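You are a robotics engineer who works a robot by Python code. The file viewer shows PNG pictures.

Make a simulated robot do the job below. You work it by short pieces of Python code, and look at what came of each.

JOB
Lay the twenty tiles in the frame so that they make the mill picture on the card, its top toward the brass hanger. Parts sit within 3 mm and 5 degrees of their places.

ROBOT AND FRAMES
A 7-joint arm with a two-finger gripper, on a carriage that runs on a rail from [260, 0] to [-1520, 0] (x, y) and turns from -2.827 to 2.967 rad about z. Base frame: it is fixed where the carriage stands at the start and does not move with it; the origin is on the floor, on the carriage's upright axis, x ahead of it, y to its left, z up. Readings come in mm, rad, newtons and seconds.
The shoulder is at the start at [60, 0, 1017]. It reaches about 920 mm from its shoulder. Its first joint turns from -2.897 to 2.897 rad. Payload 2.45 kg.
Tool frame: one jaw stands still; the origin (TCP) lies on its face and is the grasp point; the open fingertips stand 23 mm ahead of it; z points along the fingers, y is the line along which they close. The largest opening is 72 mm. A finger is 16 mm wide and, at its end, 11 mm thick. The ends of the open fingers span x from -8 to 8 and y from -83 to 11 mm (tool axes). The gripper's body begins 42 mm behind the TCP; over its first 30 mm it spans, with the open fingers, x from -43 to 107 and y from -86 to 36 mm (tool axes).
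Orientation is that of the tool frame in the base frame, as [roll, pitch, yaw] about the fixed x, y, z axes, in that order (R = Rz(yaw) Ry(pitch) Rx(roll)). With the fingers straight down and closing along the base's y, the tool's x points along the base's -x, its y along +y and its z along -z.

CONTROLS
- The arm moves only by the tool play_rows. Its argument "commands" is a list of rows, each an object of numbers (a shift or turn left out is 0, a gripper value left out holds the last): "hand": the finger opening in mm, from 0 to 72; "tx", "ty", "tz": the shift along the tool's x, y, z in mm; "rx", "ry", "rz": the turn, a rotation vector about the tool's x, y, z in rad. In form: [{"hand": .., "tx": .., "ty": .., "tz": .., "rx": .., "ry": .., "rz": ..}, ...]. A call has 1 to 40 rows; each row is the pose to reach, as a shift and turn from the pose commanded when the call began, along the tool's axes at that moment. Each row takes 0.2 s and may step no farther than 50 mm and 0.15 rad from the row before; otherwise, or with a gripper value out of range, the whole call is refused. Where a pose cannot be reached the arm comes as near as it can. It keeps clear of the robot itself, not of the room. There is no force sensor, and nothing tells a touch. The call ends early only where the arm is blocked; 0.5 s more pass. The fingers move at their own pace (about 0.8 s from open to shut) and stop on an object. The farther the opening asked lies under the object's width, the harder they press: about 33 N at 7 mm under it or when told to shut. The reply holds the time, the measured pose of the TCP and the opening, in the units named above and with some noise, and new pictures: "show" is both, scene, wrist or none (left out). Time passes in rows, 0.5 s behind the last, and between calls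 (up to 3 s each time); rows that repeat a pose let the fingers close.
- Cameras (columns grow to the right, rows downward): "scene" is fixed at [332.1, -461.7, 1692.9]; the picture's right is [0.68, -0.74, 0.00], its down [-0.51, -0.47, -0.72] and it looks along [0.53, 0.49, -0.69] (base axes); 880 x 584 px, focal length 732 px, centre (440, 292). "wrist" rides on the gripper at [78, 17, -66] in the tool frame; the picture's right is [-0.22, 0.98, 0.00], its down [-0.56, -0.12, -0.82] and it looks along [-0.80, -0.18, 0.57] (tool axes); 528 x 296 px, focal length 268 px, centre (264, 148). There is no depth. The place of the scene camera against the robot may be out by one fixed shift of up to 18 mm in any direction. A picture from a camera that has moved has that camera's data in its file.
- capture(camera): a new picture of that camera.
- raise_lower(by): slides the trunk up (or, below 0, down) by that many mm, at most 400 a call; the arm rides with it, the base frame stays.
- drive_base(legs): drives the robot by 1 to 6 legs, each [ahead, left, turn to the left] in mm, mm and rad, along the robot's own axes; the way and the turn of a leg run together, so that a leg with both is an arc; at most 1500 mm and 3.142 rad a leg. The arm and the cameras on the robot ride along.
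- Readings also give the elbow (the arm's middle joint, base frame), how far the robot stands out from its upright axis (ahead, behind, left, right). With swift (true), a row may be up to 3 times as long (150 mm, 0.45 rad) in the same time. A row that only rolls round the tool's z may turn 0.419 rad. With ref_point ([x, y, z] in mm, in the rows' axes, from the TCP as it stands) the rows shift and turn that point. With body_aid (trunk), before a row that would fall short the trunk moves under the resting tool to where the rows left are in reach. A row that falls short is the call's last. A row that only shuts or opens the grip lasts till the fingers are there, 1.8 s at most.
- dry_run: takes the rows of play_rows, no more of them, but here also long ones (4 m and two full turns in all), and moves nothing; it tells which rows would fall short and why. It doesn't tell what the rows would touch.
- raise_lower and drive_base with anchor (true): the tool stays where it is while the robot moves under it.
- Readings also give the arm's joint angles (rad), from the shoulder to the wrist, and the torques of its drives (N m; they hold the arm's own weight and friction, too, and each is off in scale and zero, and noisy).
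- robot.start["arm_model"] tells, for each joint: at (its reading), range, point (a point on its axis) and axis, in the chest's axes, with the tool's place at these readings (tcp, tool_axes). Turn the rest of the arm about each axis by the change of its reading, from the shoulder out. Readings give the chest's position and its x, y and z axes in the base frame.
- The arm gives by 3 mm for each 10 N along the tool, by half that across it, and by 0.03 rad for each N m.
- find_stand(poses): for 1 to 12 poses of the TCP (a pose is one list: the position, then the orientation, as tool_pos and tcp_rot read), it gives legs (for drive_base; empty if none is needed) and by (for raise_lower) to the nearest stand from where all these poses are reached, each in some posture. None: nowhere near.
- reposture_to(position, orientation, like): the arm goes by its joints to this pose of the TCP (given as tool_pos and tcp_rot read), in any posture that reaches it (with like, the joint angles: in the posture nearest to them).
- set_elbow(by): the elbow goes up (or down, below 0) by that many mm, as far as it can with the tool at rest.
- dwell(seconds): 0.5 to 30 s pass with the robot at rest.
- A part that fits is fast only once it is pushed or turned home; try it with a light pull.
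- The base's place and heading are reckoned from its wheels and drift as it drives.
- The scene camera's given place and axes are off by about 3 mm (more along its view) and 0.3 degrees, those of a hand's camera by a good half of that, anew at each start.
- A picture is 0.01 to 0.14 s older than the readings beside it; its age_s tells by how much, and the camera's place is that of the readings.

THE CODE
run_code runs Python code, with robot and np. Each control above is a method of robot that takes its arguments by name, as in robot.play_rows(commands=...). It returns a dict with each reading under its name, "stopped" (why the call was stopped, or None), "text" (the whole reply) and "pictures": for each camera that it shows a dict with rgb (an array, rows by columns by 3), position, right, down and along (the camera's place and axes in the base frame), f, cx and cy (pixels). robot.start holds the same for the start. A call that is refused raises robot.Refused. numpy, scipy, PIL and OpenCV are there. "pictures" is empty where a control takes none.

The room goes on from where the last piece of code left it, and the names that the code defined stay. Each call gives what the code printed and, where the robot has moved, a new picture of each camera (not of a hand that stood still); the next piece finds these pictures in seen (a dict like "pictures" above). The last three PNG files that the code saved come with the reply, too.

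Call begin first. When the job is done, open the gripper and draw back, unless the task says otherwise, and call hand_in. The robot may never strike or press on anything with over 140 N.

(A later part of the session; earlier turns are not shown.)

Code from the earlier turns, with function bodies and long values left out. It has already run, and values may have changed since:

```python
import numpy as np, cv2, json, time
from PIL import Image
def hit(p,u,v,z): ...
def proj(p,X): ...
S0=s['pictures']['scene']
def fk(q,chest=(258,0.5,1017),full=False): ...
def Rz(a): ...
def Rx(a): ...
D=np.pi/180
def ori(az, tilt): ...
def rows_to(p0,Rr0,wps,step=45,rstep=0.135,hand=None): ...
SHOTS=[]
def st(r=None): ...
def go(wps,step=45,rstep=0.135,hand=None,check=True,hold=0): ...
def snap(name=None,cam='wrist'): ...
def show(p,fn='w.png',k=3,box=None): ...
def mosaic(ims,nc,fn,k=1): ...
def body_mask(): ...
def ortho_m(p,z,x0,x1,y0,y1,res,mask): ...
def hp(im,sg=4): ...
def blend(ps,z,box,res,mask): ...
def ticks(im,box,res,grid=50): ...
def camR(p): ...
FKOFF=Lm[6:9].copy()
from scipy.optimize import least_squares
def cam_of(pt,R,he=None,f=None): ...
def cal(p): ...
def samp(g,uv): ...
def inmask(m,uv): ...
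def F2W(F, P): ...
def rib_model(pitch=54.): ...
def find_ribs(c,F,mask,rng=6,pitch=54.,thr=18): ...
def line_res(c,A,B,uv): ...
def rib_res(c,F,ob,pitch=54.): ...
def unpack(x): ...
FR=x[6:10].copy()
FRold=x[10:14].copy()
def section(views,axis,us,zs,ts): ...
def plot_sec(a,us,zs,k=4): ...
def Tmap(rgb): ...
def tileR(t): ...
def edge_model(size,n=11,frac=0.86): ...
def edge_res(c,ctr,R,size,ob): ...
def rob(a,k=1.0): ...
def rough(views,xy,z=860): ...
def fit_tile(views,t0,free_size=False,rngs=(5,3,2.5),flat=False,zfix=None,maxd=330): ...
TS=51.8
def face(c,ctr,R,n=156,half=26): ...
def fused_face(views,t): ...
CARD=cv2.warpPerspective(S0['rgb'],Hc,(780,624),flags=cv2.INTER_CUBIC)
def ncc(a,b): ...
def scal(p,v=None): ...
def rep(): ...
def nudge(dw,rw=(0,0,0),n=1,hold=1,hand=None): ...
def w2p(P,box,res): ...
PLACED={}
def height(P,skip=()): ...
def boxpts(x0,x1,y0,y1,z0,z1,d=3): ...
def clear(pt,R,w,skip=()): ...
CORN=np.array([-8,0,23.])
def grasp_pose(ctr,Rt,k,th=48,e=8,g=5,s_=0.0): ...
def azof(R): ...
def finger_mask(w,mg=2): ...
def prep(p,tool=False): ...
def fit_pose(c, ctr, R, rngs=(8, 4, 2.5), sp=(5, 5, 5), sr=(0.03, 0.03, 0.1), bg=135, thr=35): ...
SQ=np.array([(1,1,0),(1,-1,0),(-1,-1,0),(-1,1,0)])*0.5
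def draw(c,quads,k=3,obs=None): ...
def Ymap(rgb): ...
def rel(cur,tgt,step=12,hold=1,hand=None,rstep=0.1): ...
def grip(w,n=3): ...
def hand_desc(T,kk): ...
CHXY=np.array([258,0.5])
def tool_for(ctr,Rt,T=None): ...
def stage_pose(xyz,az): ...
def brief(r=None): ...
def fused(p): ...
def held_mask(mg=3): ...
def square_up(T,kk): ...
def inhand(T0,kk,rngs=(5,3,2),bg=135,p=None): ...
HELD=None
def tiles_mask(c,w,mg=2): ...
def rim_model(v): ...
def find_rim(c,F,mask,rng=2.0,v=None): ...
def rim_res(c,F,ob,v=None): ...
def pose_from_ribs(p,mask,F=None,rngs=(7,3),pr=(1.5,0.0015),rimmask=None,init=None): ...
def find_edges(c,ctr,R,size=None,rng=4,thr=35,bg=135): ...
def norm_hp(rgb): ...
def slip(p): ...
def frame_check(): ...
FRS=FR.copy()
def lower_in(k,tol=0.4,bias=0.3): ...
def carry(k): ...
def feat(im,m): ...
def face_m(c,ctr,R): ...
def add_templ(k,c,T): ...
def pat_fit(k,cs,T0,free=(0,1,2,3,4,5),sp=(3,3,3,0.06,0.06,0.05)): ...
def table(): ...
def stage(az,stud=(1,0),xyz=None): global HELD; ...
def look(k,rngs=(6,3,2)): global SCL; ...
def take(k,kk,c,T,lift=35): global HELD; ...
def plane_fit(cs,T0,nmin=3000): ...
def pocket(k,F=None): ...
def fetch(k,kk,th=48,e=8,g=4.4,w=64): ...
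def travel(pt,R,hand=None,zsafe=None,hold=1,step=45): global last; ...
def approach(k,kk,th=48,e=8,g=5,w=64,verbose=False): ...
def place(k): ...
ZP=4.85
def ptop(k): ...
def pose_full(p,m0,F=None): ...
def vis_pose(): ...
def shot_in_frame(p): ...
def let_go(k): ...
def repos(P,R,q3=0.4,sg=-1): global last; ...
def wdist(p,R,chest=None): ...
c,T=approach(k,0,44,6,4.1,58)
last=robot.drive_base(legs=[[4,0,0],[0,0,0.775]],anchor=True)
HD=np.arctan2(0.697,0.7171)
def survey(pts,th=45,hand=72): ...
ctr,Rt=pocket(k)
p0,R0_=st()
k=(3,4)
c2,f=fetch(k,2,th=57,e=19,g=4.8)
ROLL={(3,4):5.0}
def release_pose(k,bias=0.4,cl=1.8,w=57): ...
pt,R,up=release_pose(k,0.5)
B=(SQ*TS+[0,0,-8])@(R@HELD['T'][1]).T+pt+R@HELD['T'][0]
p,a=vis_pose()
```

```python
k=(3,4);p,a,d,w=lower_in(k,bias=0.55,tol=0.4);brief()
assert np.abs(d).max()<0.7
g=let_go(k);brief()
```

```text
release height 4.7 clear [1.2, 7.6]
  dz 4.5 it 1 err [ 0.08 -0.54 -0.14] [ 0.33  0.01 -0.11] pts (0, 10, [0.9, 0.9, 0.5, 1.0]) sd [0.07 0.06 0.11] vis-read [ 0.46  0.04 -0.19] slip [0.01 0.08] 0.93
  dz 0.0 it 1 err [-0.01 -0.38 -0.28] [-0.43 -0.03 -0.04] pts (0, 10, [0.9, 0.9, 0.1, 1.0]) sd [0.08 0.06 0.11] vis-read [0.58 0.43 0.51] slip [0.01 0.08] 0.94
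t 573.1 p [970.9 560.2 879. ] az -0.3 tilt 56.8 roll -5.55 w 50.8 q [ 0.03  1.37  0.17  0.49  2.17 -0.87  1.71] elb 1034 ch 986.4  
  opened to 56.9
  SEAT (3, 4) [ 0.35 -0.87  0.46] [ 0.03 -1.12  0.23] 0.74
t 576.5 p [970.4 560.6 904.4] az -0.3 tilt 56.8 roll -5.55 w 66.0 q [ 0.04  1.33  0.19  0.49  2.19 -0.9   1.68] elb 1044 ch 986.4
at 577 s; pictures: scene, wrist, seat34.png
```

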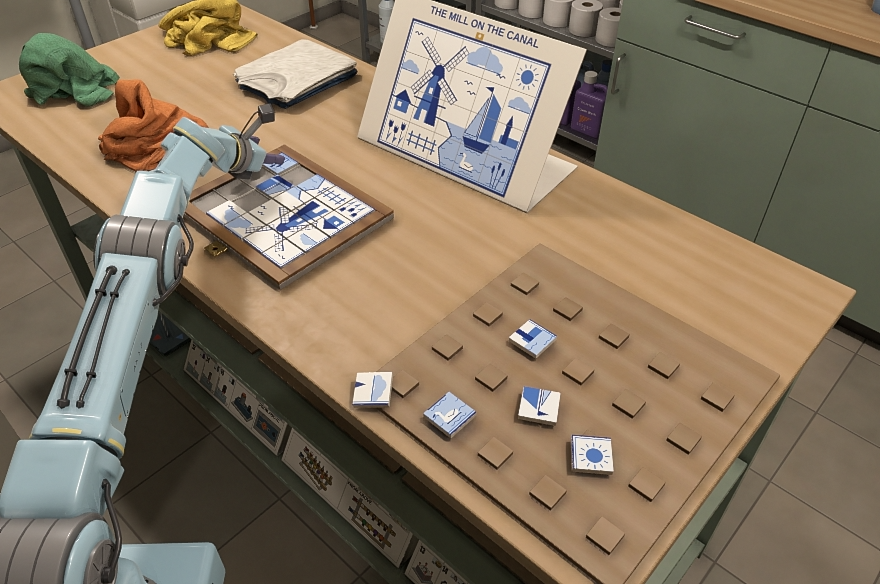

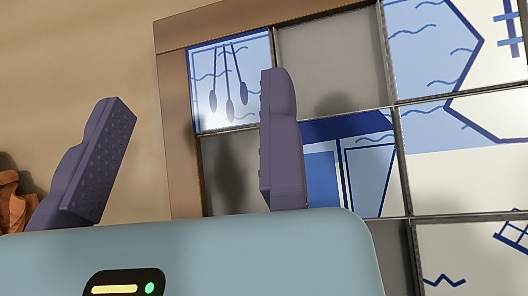

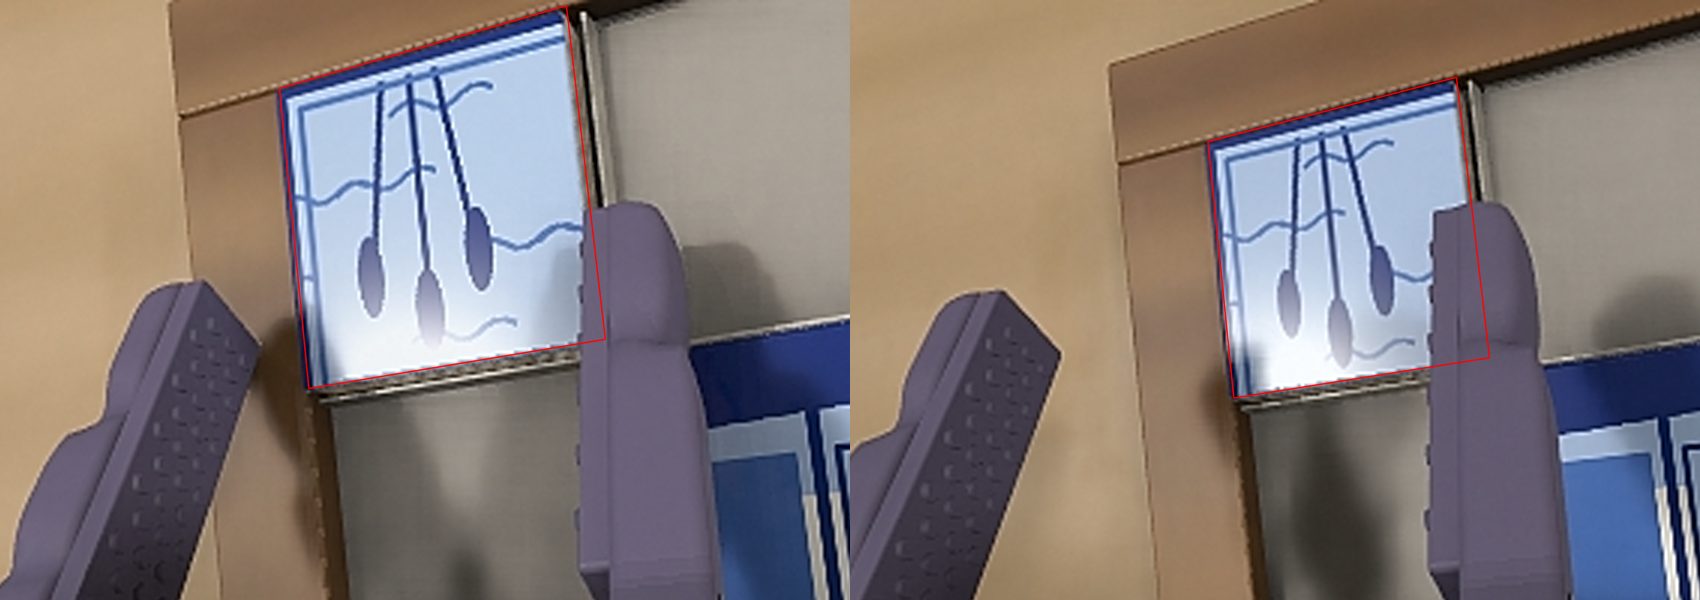

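```python
go([((940,500,950),ori(0,50))]);last=robot.raise_lower(by=25);go([((860,300,980),ori(-20,48))]);brief()
k=(3,3);fetch(k,2,th=50,e=11,g=4.3);place(k)
go([((860,300,960),ori(-30,48))]);brief()
k=(2,4);fetch(k,2,th=50,e=11,g=4.3);place(k)
```

```text
t 579.9 p [860.1 300.  981.8] az -20.0 tilt 48.1 roll -0.29 w 66.0 q [ 0.12  0.65 -0.05  1.73  2.04 -0.75  2.21] elb 1309 ch 1009.3  
fetch (3, 3) az -91 clear [11.6, 15.8] wd 458
t 582.8 p [753.9 -38.6 911.1] az -90.8 tilt 50.0 roll -0.06 w 63.5 q [ 0.36  0.71 -0.38  2.02  2.47 -0.95  2.72] elb 1294 ch 1011.7  
  look [781.79 -62.18 864.44] [ 0.21  0.2  -1.46] [ 0. -0.  0.] [17  4 19 21] 0.12 clear [11.0, 15.3]
  err 0 [0.63 0.04 0.11] [-0.23 -0.2  -0.16] [16  8 11 21] 0.15
  held (3, 3) w 50.8 50.8 e 11.53 side 25.88 g 4.74/4.64 th 48.59 yaw 0.00 [17  4 15  9] 0.38 | free e 11.24 side 26.11 g 5.64/4.22 th 48.50 yaw 0.46 0.23 | before e 11.03 side 27.07 g 4.46/4.65 th 49.77 yaw 0.16
  frame in scene: 133 rim points agree
carry (3, 3) az -0.5 wd 717
t 590.7 p [980.5 508.5 899. ] az -0.4 tilt 48.6 roll 0.14 w 50.8 q [ 0.13  1.28  0.25  0.64  2.26 -0.92  1.55] elb 1087 ch 1011.8  
  release height 6.6 clear [1.8, 21.8]
  dz 4.5 it 1 err [-0.41  0.32 -0.54] [-0.16 -0.26  0.02] pts (0, 17, [1.0, 0.9, 0.8, 0.9, 0.9, 0.9, 1.0]) sd [0.05 0.05 0.04] vis-read [0.55 0.27 0.34] slip [0.   0.28] 0.48
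  dz 0.0 it 2 err [0.3  0.14 0.25] [-0.11 -0.21  0.03] pts (0, 16, [1.0, 0.9, 0.8, 0.9, 0.9, 0.9, 1.0]) sd [0.04 0.05 0.04] vis-read [-0.3  -0.58 -0.61] slip [0.1  0.28] 0.46
  opened to 56.8
  SEAT (3, 3) [0.71 0.05 0.61] [ 1.08  1.47 -0.07] 0.79
t 597.4 p [862.  300.2 958.1] az -29.8 tilt 48.1 roll -0.37 w 65.6 q [ 0.1   0.73 -0.06  1.65  2.18 -0.9   2.31] elb 1289 ch 1011.2  
fetch (2, 4) az -90 clear [11.6, 21.8] wd 644
t 600.0 p [940.3 -39.1 913.4] az -90.4 tilt 50.1 roll -0.24 w 64.0 q [ 0.59  1.01 -0.16  1.22  2.72 -1.37  2.48] elb 1195 ch 1012.1  
  look [971.4  -61.32 865.96] [-0.27 -0.66  0.06] [0. 0. 0.] [17  2 21 21] 0.13 clear [11.6, 21.8]
  err 1 [0.11 0.18 0.24] [ 0.09 -0.33 -0.29] [18  6 21 21] 0.17
  held (2, 4) w 50.7 50.7 e 11.06 side 25.99 g 4.67/4.68 th 50.16 yaw 0.18 [16  4 21  9] 0.19 | free e 10.90 side 26.36 g 4.72/4.05 th 49.67 yaw 0.59 0.17 | before e 10.79 side 26.57 g 4.52/4.82 th 50.10 yaw 0.29
  frame in scene: 98 rim points agree
carry (2, 4) az -0.4 wd 713
t 608.5 p [927.1 561.2 899.4] az -0.3 tilt 50.3 roll 0.24 w 50.7 q [ 0.03  1.26  0.27  0.69  2.18 -0.99  1.72] elb 1097 ch 1011.7  
  release height 6.5 clear [1.8, 19.8]
  dz 4.5 it 1 err [-0.44  0.39  1.2 ] [ 0.26 -0.   -0.03] pts (0, 12, [0.9, 0.9, 0.9, 0.9]) sd [0.08 0.06 0.09] vis-read [ 0.37  0.56 -0.75] slip [-0.   -0.09] 0.68
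  dz 0.0 it 3 err [ 0.23  0.2  -0.05] [ 0.17  0.06 -0.19] pts (0, 12, [0.9, 0.9, 0.9, 1.0]) sd [0.08 0.06 0.09] vis-read [-0.27  0.29 -0.72] slip [-0.    0.09] 0.69
  opened to 56.6
  SEAT (2, 4) [ 0.32 -0.34  0.11] [ 0.45 -0.16 -0.01] 0.85
at 614 s; pictures: scene, wrist, seat33.png, seat24.png
```

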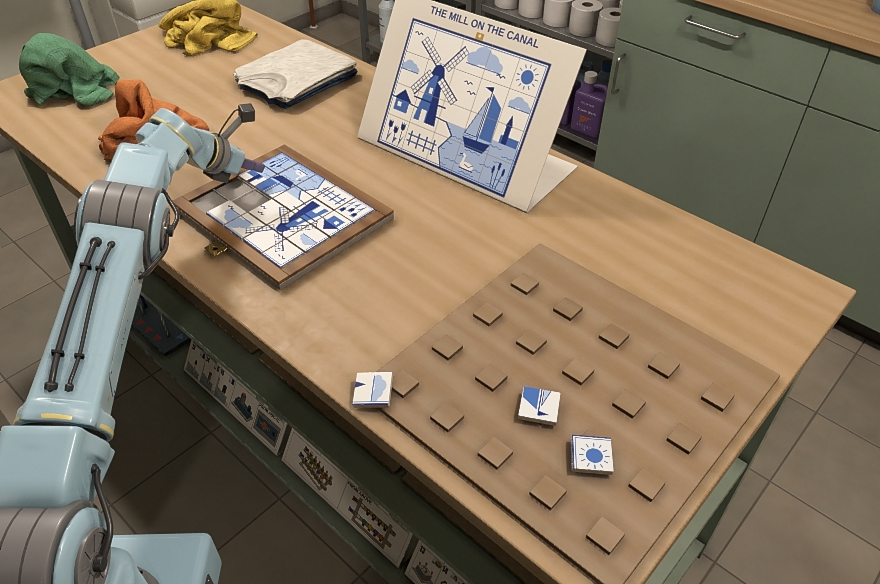

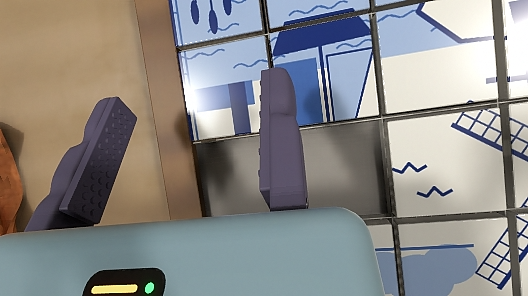

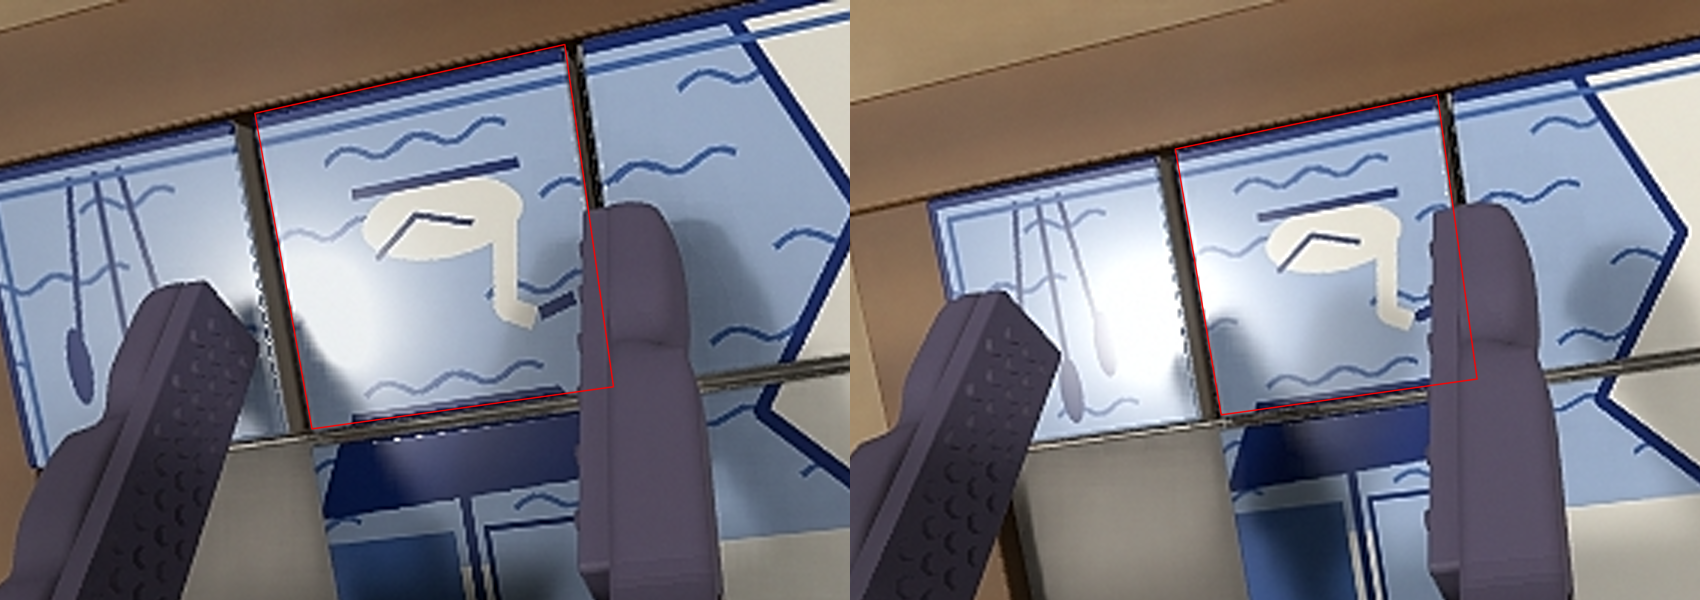

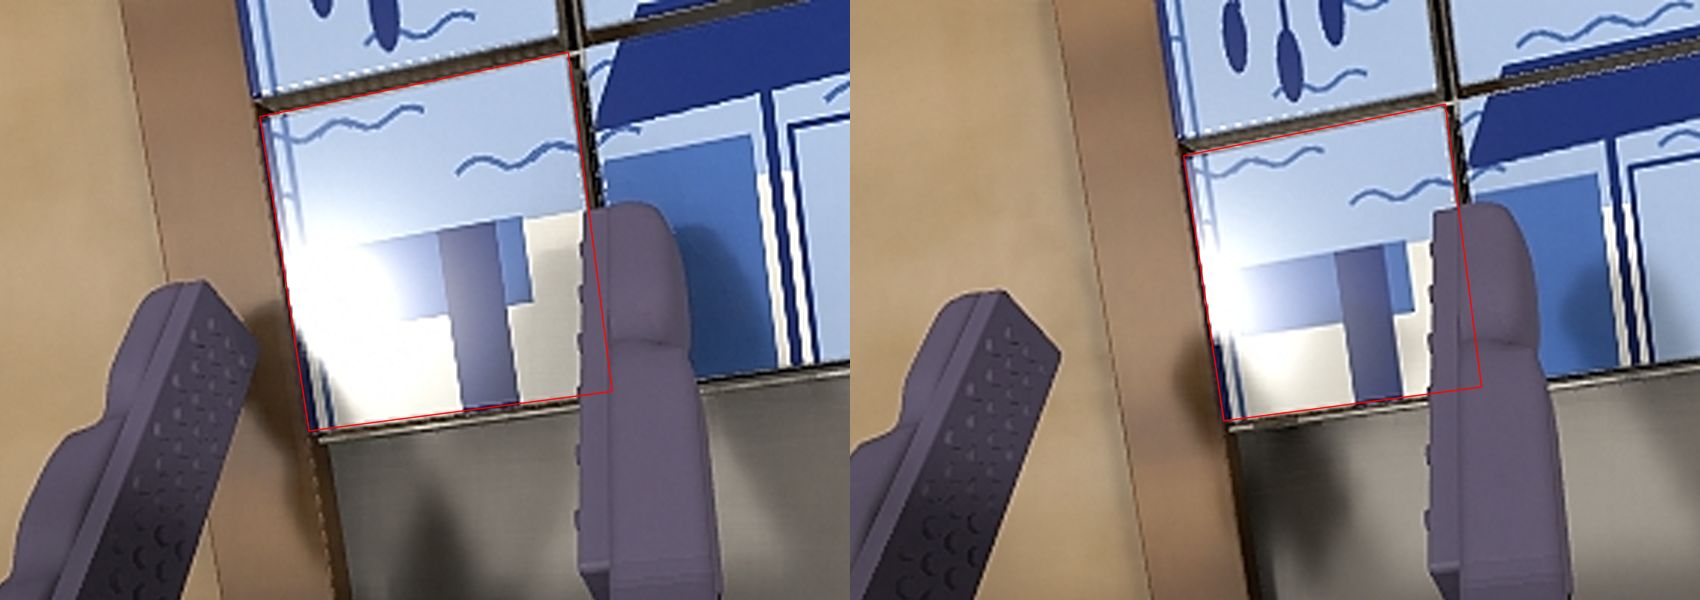

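```python
def release_pose(k,bias=0.4,cl=1.8,w=57):
    ctr,Rt=pocket(k);pt,R=tool_for(ctr+[0.2,0,0],Rt);pt=pt+R[:,1]*bias
    left=(k[0],k[1]+1) in PLACED
    c0=min(clear(pt,R,w)[0],clear(pt,R,51.5)[0]);up=max(0.5,(cl if left else 1.1)-c0)
    return pt+[0,0,up],R,up
go([((860,300,960),ori(0,48))]);brief()
k=(1,3);fetch(k,2,g=4.3);place(k)
go([((860,300,960),ori(0,48))]);brief()
k=(1,4);fetch(k,1,th=42,e=5,g=4.5);stage(-60);fetch(k,2,g=4.3);place(k)
```

```text
t 616.1 p [860.7 301.  959.3] az -0.0 tilt 48.1 roll -0.25 w 65.8 q [ 0.28  0.63  0.08  1.86  1.44 -0.52  2.36] elb 1316 ch 1012.0  
fetch (1, 3) az 30 clear [11.6, 16.5] wd 539
t 619.4 p [ 872.2 -179.1  913.9] az 29.6 tilt 47.8 roll 0.14 w 64.5 q [ 1.95  1.06  1.02  1.72 -0.35  0.33  2.09] elb 1188 ch 1012.0  
  look [ 876.92 -143.46  866.15] [-0.08 -0.27  0.25] [-0.  0.  0.] [17  6 17 21] 0.14 clear [11.7, 16.6]
  err 0 [-0.05  0.22 -0.02] [ 0.16 -0.15  0.09] [18  8 17 21] 0.13
  held (1, 3) w 51.0 51.0 e 8.03 side 25.60 g 4.32/4.36 th 47.35 yaw -0.04 [18  8 17  9] 0.15 | free e 8.09 side 25.58 g 4.16/4.46 th 47.46 yaw -0.16 0.13 | before e 8.14 side 26.66 g 4.32/4.38 th 47.80 yaw -0.09
  frame in scene: 203 rim points agree
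carry (1, 3) az -0.6 wd 643
t 628.2 p [876.3 509.5 906.2] az -0.5 tilt 47.4 roll -0.29 w 51.0 q [ 0.03  1.01  0.14  1.22  2.06 -0.81  1.97] elb 1194 ch 1010.4  
  release height 5.4 clear [1.1, 24.4]
  dz 4.5 it 1 err [ 0.38  0.39 -0.42] [ 0.21 -0.08  0.02] pts (0, 32, [0.9, 0.8, 0.9, 0.7, 0.9, 0.9, 1.0]) sd [0.05 0.05 0.05] vis-read [0.33 0.51 0.64] slip [ 0.   -0.16] 0.90
  dz 0.0 it 1 err [-0.24 -0.15 -0.11] [-0.05  0.4   0.02] pts (0, 35, [1.0, 0.8, 0.9, 0.7, 0.9, 0.9, 1.0]) sd [0.05 0.05 0.04] vis-read [0.49 0.03 0.42] slip [ 0.   -0.13] 0.91
  opened to 56.9
  SEAT (1, 3) [-0.12 -0.46  0.54] [ 2.56 -1.71  0.23] 0.79
t 634.7 p [859.8 299.9 958.1] az 0.1 tilt 48.0 roll -0.25 w 65.6 q [ 0.23  0.63  0.01  1.87  1.42 -0.48  2.37] elb 1314 ch 1010.1  
fetch (1, 4) az 37 clear [3.8, 34.4] wd 333
t 637.2 p [735.4  17.5 908.4] az 37.2 tilt 53.7 roll 8.86 w 64.7 q [ 1.66  0.71  0.71  2.47 -0.43 -0.69  2.76] elb 1301 ch 1011.3  
  look [741.6   49.23 861.01] [-0.38 -1.02 -0.01] [-0.9  0.2 -0.1] [ 5 21 21 14] 0.16 clear [3.8, 35.7]
  err 0 [-0.17  0.21 -0.05] [-0.04  0.02  0.26] [ 7 21 21 17] 0.09
  held (1, 4) w 50.9 50.9 e 4.78 side 25.81 g 4.64/4.65 th 41.80 yaw -0.20 [ 6 21  8 16] 0.10 | free e 4.85 side 25.79 g 4.55/4.72 th 42.04 yaw -0.35 0.09 | before e 4.99 side 26.73 g 4.49/4.52 th 42.00 yaw -0.26
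stage (1, 4) az -60 clear [11.3, 40.1]
t 645.5 p [848.8  24.6 900.5] az -59.9 tilt 41.9 roll -0.03 w 50.9 q [ 0.83  0.74  0.33  1.88  2.   -1.06  2.65] elb 1286 ch 1012.3  
  above [-0.39  0.41  0.21] slip [-0.   -0.06] 0.99
fetch (1, 4) az 29 clear [11.6, 24.4] wd 471
t 652.2 p [874.4  -7.6 912.5] az 29.8 tilt 48.1 roll -0.29 w 63.8 q [ 1.65  0.91  0.9   1.97  0.17 -0.09  2.08] elb 1244 ch 1011.9  
  look [877.55  26.58 865.75] [-0.92 -0.86 -0.15] [0. 0. 0.] [17  5 21 20] 0.10 clear [11.5, 24.4]
  err 0 [ 0.28  0.5  -0.22] [ 0.21  0.08 -0.12] [18  8 20 20] 0.18
  held (1, 4) w 50.6 50.6 e 8.67 side 25.76 g 4.74/4.69 th 47.47 yaw -0.18 [15  8 20  8] 0.13 | free e 8.70 side 25.69 g 4.96/4.73 th 47.62 yaw -0.27 0.08 | before e 8.50 side 26.76 g 4.08/4.29 th 47.97 yaw 0.12
  frame in scene: 202 rim points agree
carry (1, 4) az -0.7 wd 684
t 660.2 p [872.5 563.8 900.5] az -0.8 tilt 47.7 roll -0.06 w 50.6 q [ 0.08  1.17  0.46  0.97  1.99 -1.1   1.96] elb 1140 ch 1010.2  
  release height 5.9 clear [1.1, 24.3]
  dz 4.5 it 3 err [-0.46 -0.54 -0.71] [ 0.02  0.21 -0.11] pts (0, 17, [0.9, 0.9, 0.9, 1.0, 0.9]) sd [0.07 0.06 0.1 ] vis-read [0.49 0.61 0.12] slip [-0.04 -0.12] 0.74
  dz 0.0 it 1 err [ 0.32  0.1  -0.19] [-0.02  0.25  0.41] pts (0, 15, [0.9, 0.9, 0.9, 1.0, 0.9]) sd [0.07 0.06 0.1 ] vis-read [0.53 0.1  0.34] slip [-0.03 -0.09] 0.74
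  opened to 56.8
  SEAT (1, 4) [ 0.43 -0.29 -0.31] [ 0.04  0.15 -0.89] 0.82
at 666 s; pictures: scene, wrist, seat13.png, seat14.png
```

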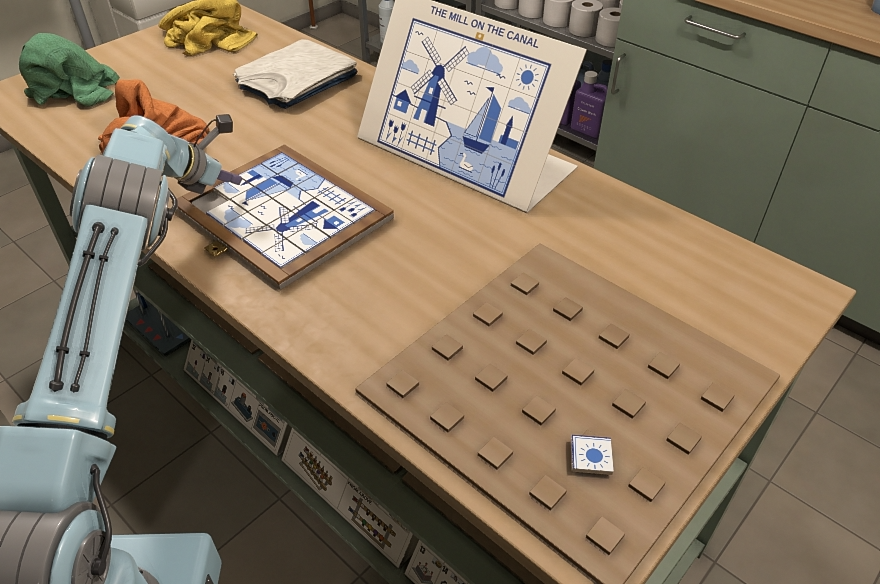

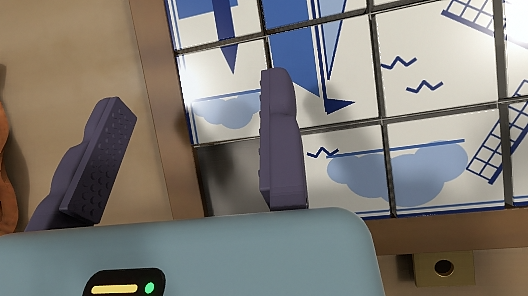

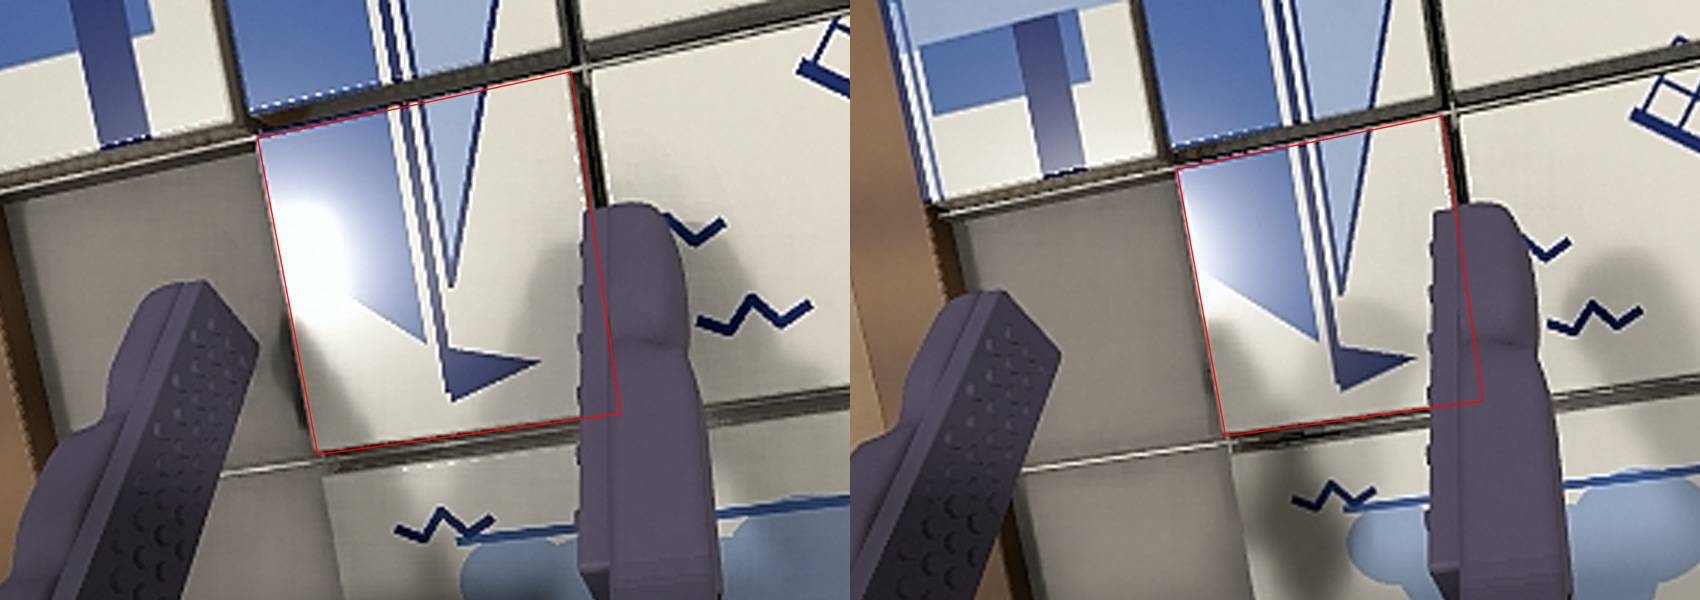

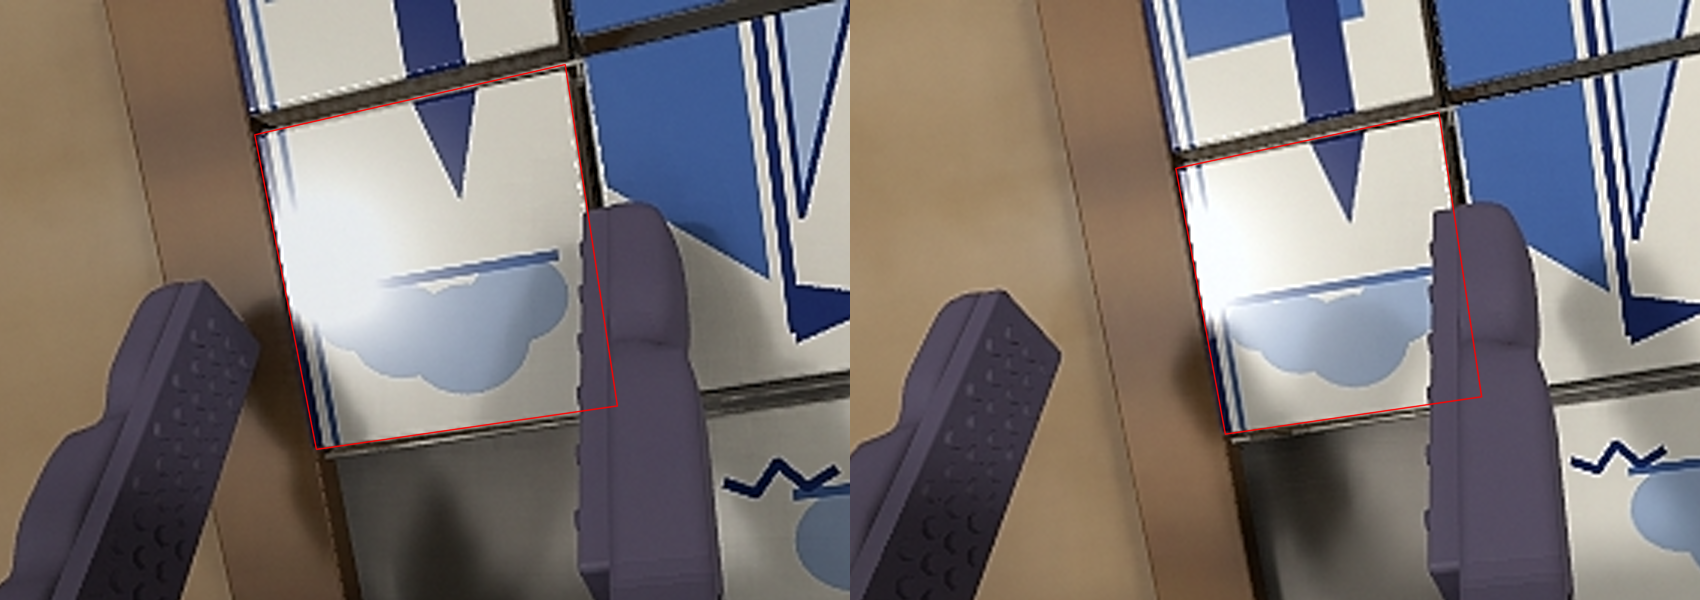

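```python
go([((860,300,960),ori(-10,48))]);brief()
k=(0,4);fetch(k,2,g=4.3);place(k)
CS3=survey([(830,540,965),(890,540,965),(940,530,960),(960,460,975),(890,460,975),(830,460,975),(830,380,975),(890,380,975),(960,380,975),(960,300,975),(890,300,975),(830,300,975)])
CS3=[shot_in_frame(p) for p in SHOTS[-len(CS3):]]
for k in sorted(PLACED):
    o=plane_fit(CS3,ptop(k));g=pat_fit(k,CS3,ptop(k),free=(0,1,5));print(k,'dz,tilts,ncc,n',o and np.array(o),'xy',g['d'][:2],'yaw',round(g['d'][5]/D,2),'%.2f'%g['ncc'])
import warnings
gx=np.arange(-150,140,0.36);gy=np.arange(-170,170,0.36);Y_,X_=np.meshgrid(gy,gx);Pw=F2W(FR,np.stack([X_,Y_,0*X_+ZP],-1));S_=[]
for c in CS3:
    uv=proj(c,Pw);im=cv2.remap(c['rgb'],(uv[...,0]-.5).astype(np.float32),(uv[...,1]-.5).astype(np.float32),cv2.INTER_CUBIC).astype(np.float32);im[~inmask(c['m'],uv)]=np.nan;S_.append(im)
with warnings.catch_warnings():
    warnings.simplefilter('ignore');M=np.nan_to_num(np.nanmedian(np.stack(S_),0)).astype(np.uint8)
Cd=np.zeros((M.shape[0],780,3),np.uint8);Cd[110:734]=CARD
Image.fromarray(np.hstack([Cd,M])).save('final.png')
```

```text
t 667.8 p [858.9 300.8 960.8] az -9.7 tilt 47.8 roll -0.06 w 65.7 q [ 0.43  0.68  0.35  1.81  1.7  -0.83  2.33] elb 1304 ch 1010.2  
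fetch (0, 4) az -53 clear [3.6, 26.4] wd 477
t 671.2 p [ 824.1 -245.   914.1] az -52.6 tilt 48.0 roll 0.02 w 64.4 q [ 1.21  0.69  0.07  1.95  1.18 -0.57  2.65] elb 1300 ch 1011.3  
  look [ 859.46 -241.58  865.82] [ 0.26  0.64 -0.08] [ 0.  -0.  -0.2] [16  5 21 21] 0.14 clear [3.6, 26.3]
  err 0 [ 0.3 -0.4  0.1] [-0.09  0.03 -0.31] [17  8 21 21] 0.16
  held (0, 4) w 50.8 50.8 e 8.73 side 25.82 g 4.50/4.52 th 48.17 yaw 0.49 [16  8 21  8] 0.29 | free e 8.38 side 25.87 g 4.94/4.42 th 47.68 yaw 1.01 0.10 | before e 8.52 side 26.30 g 4.41/4.33 th 47.95 yaw 0.31
  frame in scene: 143 rim points agree
carry (0, 4) az -0.1 wd 648
t 680.3 p [825.8 562.6 903.5] az -0.5 tilt 48.2 roll -0.14 w 50.8 q [ 0.07  1.08  0.47  1.18  1.92 -1.13  2.15] elb 1172 ch 1010.6  
  release height 5.6 clear [1.1, 44.1]
  dz 4.5 it 1 err [ 0.51 -0.47 -0.25] [ 0.18  0.04 -0.04] pts (0, 24, [0.9, 0.8, 0.9]) sd [0.07 0.1  0.14] vis-read [ 0.22 -0.11  0.17] slip [ 0.02 -0.  ] 0.81
  dz 0.0 it 2 err [ 0.19 -0.3  -0.43] [-0.14 -0.37  0.  ] pts (0, 23, [0.9, 0.8, 0.9]) sd [0.07 0.09 0.13] vis-read [ 0.61  0.07 -0.19] slip [0.02 0.  ] 0.82
  opened to 56.6
  SEAT (0, 4) [ 0.21 -0.68  0.1 ] [ 0.72 -0.35 -0.31] 0.92
(830, 540, 965) [-0.3   0.17  0.17] [-0.06  0.34 -0.93] (0, 42) [0.83 1.99 3.41] read-fk [ 1.08 -0.53  0.45] [257.6, 0.2, 1012.3]
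(890, 540, 965) [ 0.41  0.15 -0.12] [-0.04  0.44 -0.97] (0, 30) [1.71 1.83 3.19] read-fk [-0.16 -0.74 -0.78] [257.6, 0.4, 1012.3]
(940, 530, 960) [ 0.2  -0.14 -0.24] [ 0.13  0.85 -1.23] (0, 34) [2.26 1.84 2.83] read-fk [-0.16 -0.1  -1.33] [257.7, 0.5, 1012.3]
(960, 460, 975) [ 0.13 -0.28  0.89] [-0.01  0.05 -1.09] (0, 54) [0.4  0.66 0.24] read-fk [-0.21  0.47 -2.25] [257.6, 0.3, 1012.3]
(890, 460, 975) [ 0.25  0.18 -0.75] [-0.02  0.67 -0.54] (0, 42) [0.54 0.67 0.24] read-fk [0.57 0.39 1.29] [257.6, 0.3, 1012.8]
(830, 460, 975) [ 0.42 -0.27 -0.03] [-0.17 -0.07 -0.52] (0, 52) [0.39 0.64 0.26] read-fk [-0.01  0.64 -0.71] [257.8, 0.4, 1012.8]
(830, 380, 975) [0.66 0.94 0.21] [-0.13  0.02 -1.43] (0, 40) [0.47 0.51 0.66] read-fk [-0.08 -0.44  0.76] [258.0, 0.9, 1010.4]
(890, 380, 975) [ 0.    0.05 -0.46] [-0.05  0.37 -0.69] (0, 23) [4.   0.53 0.65] read-fk [-0.05  0.31  2.5 ] [257.7, 0.2, 1011.3]
(960, 380, 975) [ 0.23 -0.03  0.35] [ 0.25 -0.02 -1.79] (0, 55) [0.48 0.47 0.61] read-fk [0.5  0.92 1.92] [257.4, 0.2, 1011.3]
(960, 300, 975) [ 0.08 -0.61 -0.08] [ 0.31 -0.01 -0.92] (0, 34) [1.5  0.79 3.68] read-fk [-0.13  0.76  1.16] [257.6, 0.1, 1010.8]
(890, 300, 975) [-0.   -0.18 -0.03] [-0.01  0.01 -0.05] (0, 8) [4.   0.81 3.94] read-fk [-0.36  1.18  0.45] [257.9, 0.2, 1010.8]
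(830, 300, 975) [0.4  0.62 0.03] [-0.19 -0.03 -0.96] (0, 30) [0.97 0.8  3.84] read-fk [-0.5  -1.03  1.  ] [256.6, 0.0, 1010.0]
(0, 0) dz,tilts,ncc,n [ 0.03 -0.06  0.02  0.95 10.  ] xy [ 0.47 -0.38] yaw 0.39 0.95
(0, 1) dz,tilts,ncc,n [-0.02  0.1   0.22  0.96  9.  ] xy [-0.56  0.06] yaw -0.52 0.86
(0, 2) dz,tilts,ncc,n [-0.02  0.26  0.03  0.92  8.  ] xy [ 0.73 -0.7 ] yaw 0.14 0.90
(0, 3) dz,tilts,ncc,n [-0.18  0.94 -0.23  0.9   7.  ] xy [0.75 0.04] yaw -0.05 0.84
(0, 4) dz,tilts,ncc,n [ 0.07 -0.06  0.08  0.94  7.  ] xy [ 0.21 -0.55] yaw -0.28 0.96
(1, 0) dz,tilts,ncc,n [ 0.04  0.12  0.08  0.94 10.  ] xy [ 0.31 -0.32] yaw -0.11 0.80
(1, 1) dz,tilts,ncc,n [ 0.07 -0.   -0.04  0.92 12.  ] xy [-0.35  0.21] yaw -0.21 0.93
(1, 2) dz,tilts,ncc,n [ 0.02  0.41 -0.26  0.91 10.  ] xy [ 0.41 -0.27] yaw 0.01 0.85
(1, 3) dz,tilts,ncc,n [-0.02  0.7  -0.08  0.92 10.  ] xy [-0.23 -0.58] yaw -0.29 0.80
(1, 4) dz,tilts,ncc,n [ 0.03  0.24 -0.4   0.88 10.  ] xy [ 0.45 -0.09] yaw -0.86 0.86
(2, 0) dz,tilts,ncc,n [0.03 0.12 0.16 0.92 7.  ] xy [-0.51 -0.43] yaw 0.02 0.91
(2, 1) dz,tilts,ncc,n [ 0.03 -0.08  0.02  0.88  9.  ] xy [0.5 0.4] yaw 0.21 0.88
(2, 2) dz,tilts,ncc,n [-0.11  0.43  0.27  0.88  8.  ] xy [-0.26 -0.38] yaw 0.05 0.81
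(2, 3) dz,tilts,ncc,n [-0.05  0.43 -0.06  0.9  10.  ] xy [-0.08 -0.92] yaw -0.19 0.85
(2, 4) dz,tilts,ncc,n [-0.1   0.33 -0.31  0.88  9.  ] xy [ 0.22 -0.31] yaw -0.21 0.89
(3, 0) dz,tilts,ncc,n [-0.01  0.03 -0.09  0.96  3.  ] xy [ 0.43 -0.31] yaw -0.08 0.97
(3, 1) dz,tilts,ncc,n [ 0.09 -0.19  0.26  0.79  5.  ] xy [-0.39 -0.56] yaw -0.07 0.89
(3, 2) dz,tilts,ncc,n [-0.1   0.42 -0.38  0.82  6.  ] xy [-0.05 -0.38] yaw 0.14 0.90
(3, 3) dz,tilts,ncc,n [-0.22  0.82 -0.02  0.91  6.  ] xy [0.62 0.11] yaw 0.03 0.83
(3, 4) dz,tilts,ncc,n [-0.33  0.8  -0.1   0.9   5.  ] xy [ 0.29 -0.99] yaw -0.11 0.73
at 697 s; pictures: scene, wrist, seat04.png, final.png
```

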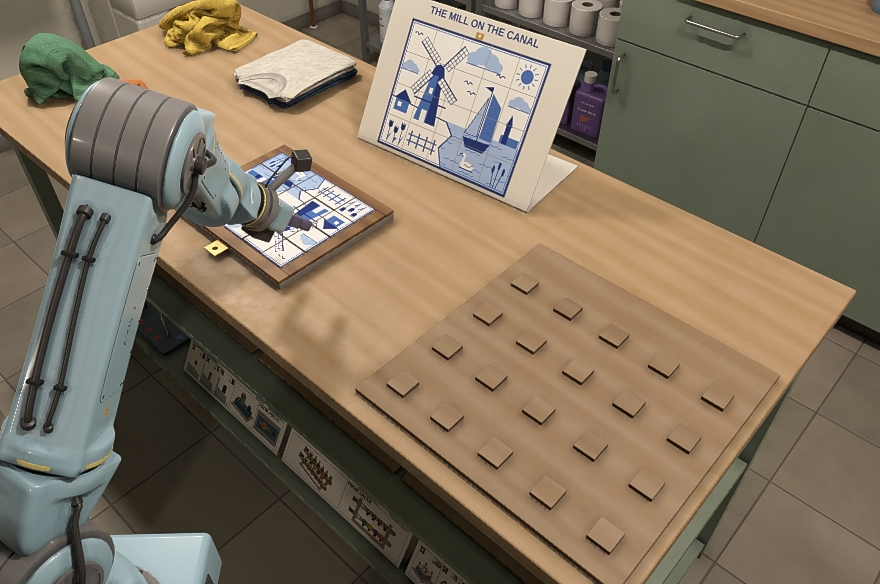

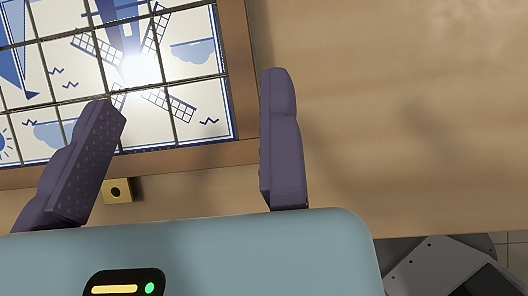

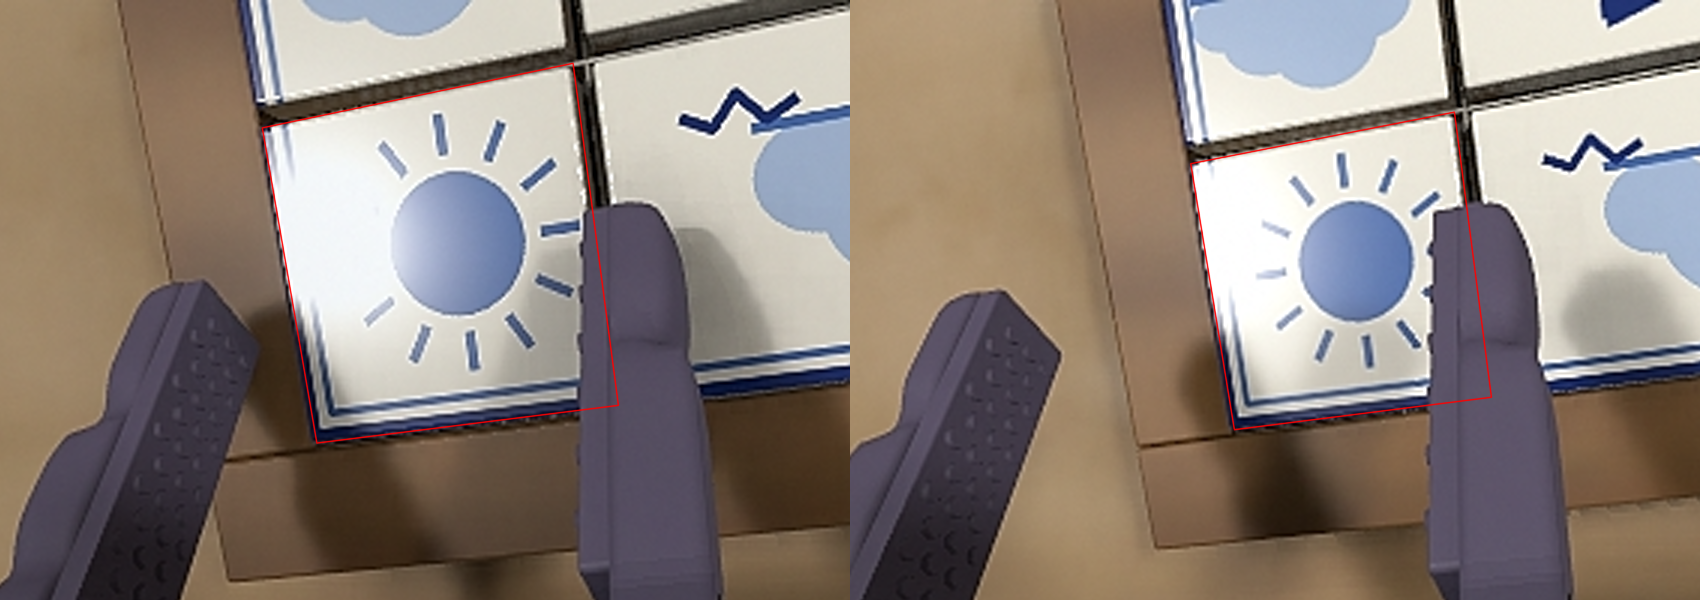

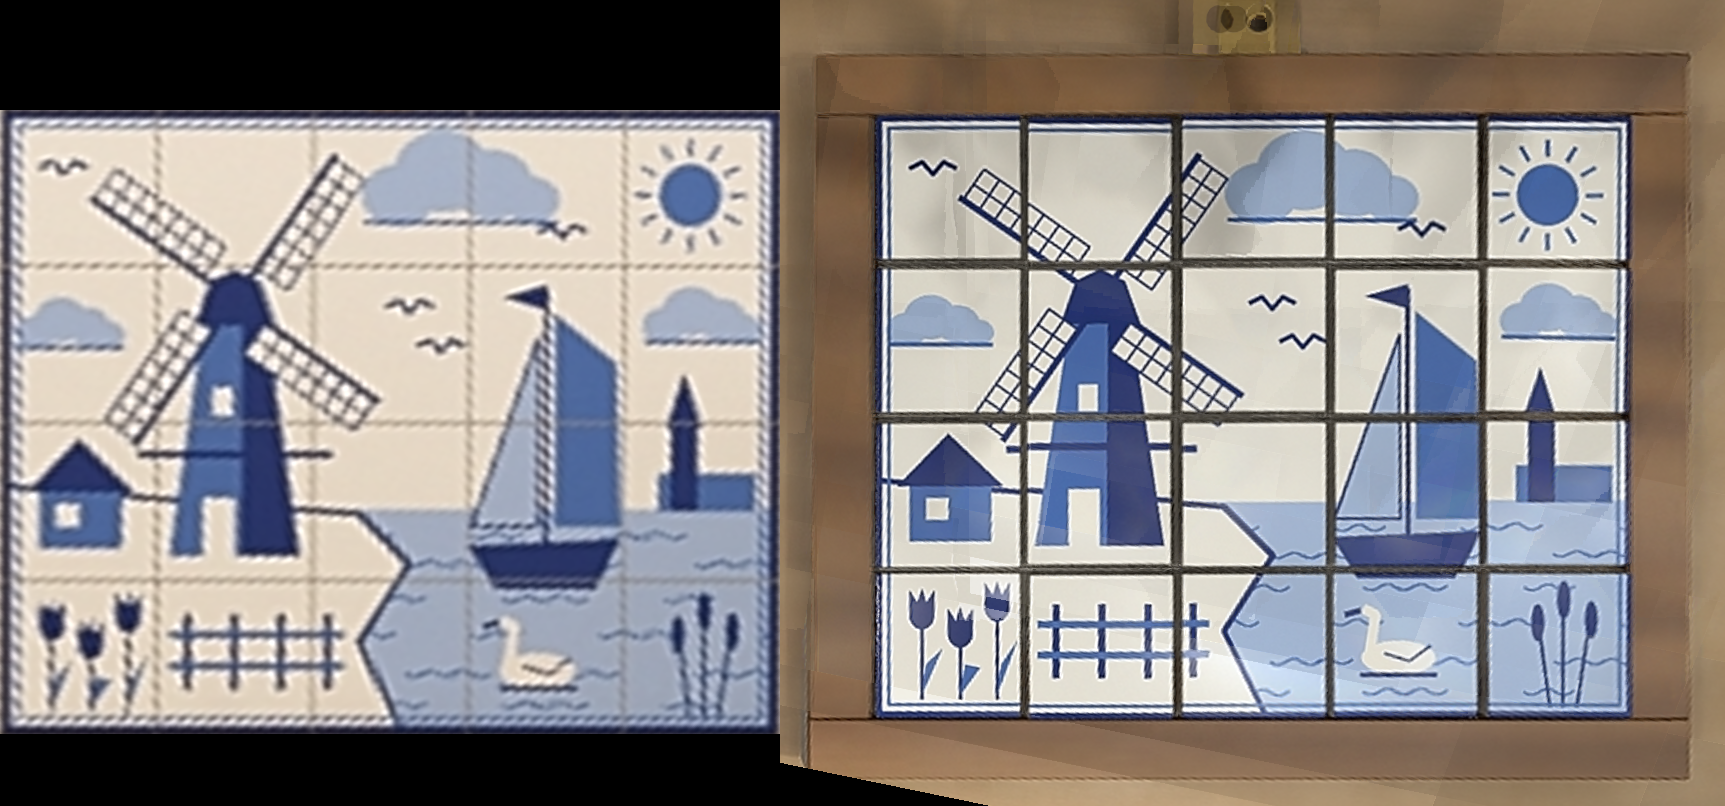

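```python
def frame_in_scene(p,F0):
    c=scal(p);F=F0.copy()
    for rng in (2.5,2):
        ob=find_rim(c,F,c['m'],rng)
        def res(v): return rob(rim_res(c,np.r_[v[0],v[1],F0[2],v[2]],ob)/0.3,0.7)
        so=least_squares(res,F[[0,1,3]],x_scale=[1,1,.005]);F[[0,1,3]]=so.x
    return F,len(ob)
print('start',frame_in_scene(S0,FRold))
for p in SHOTS:
    if p['cam']=='scene':
        F,n=frame_in_scene(p,FRS)
        if n>190: print(p['r']['clock'],n,F[:2],round(F[3]/D,2))
print(FR[:2]-FRold[:2],np.linalg.norm(FR[:2]-FRold[:2]))
```

```text
start (array([897.99, 415.82, 858.38,  -0.  ]), 230)
122.8 229 [921.27 476.98] -0.51
154.9 201 [921.31 476.67] -0.6
212.7 223 [921.34 476.97] -0.5
347.0 196 [921.09 477.95] -0.41
366.0 246 [921.5  477.86] -0.48
446.3 237 [921.42 477.74] -0.56
465.1 202 [921.21 477.51] -0.49
624.2 247 [921.33 477.65] -0.44
656.6 246 [921.33 477.66] -0.43
[23.84 62.03] 66.4526880655515
at 697 s; pictures: none, as the robot has not moved
```

```python
pc=[p for p in SHOTS if p['name']=='after'][-2];print('cloth edge',[hit(cal(pc),u,v,845) for u,v in [(18,200),(8,90)]])
Rp=Rz(FR[3])@Rx(-12*D)@ori(0,50)
tip=F2W(FR,[-4,158.7+4,0]);tip[2]=853.5
ptp=tip-Rp@(CORN+[0,-72,0]);print(ptp,'fixed tip',ptp+Rp@CORN,'clear',clear(ptp,Rp,72),'wd',wdist(ptp,Rp,np.r_[CHXY,1011]))
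travel(ptp+[0,0,25],Rp,hand=72,zsafe=975);brief()
p,a=vis_pose();print(a[2:],a[0]-ptp);show(p)
```

```text
cloth edge [array([847.85, 774.56, 845.  ]), array([930.13, 756.86, 845.  ])]
[906.89 575.15 888.93] fixed tip [919.33 570.68 868.47] clear [5.8, 11.7] wd 728.0012101734778
t 700.3 p [906.7 576.3 913.1] az -0.6 tilt 48.5 roll 12.06 w 71.6 q [-0.01  1.39  0.53  0.41  2.09 -1.36  1.57] elb 1052 ch 1011.8  
(array([ 0.62,  0.61, -0.2 ,  0.  , -0.  ,  0.  ]), (0, 27, [1.0, 0.8, 1.0, 0.9, 0.9, 0.8, 0.9, 0.9, 0.9, 0.9, 0.9]), 0.03413385734432185, array([0.06, 0.05, 0.08])) [ 1.08  1.51 24.4 ]
at 700 s; pictures: scene, wrist, w.png
```

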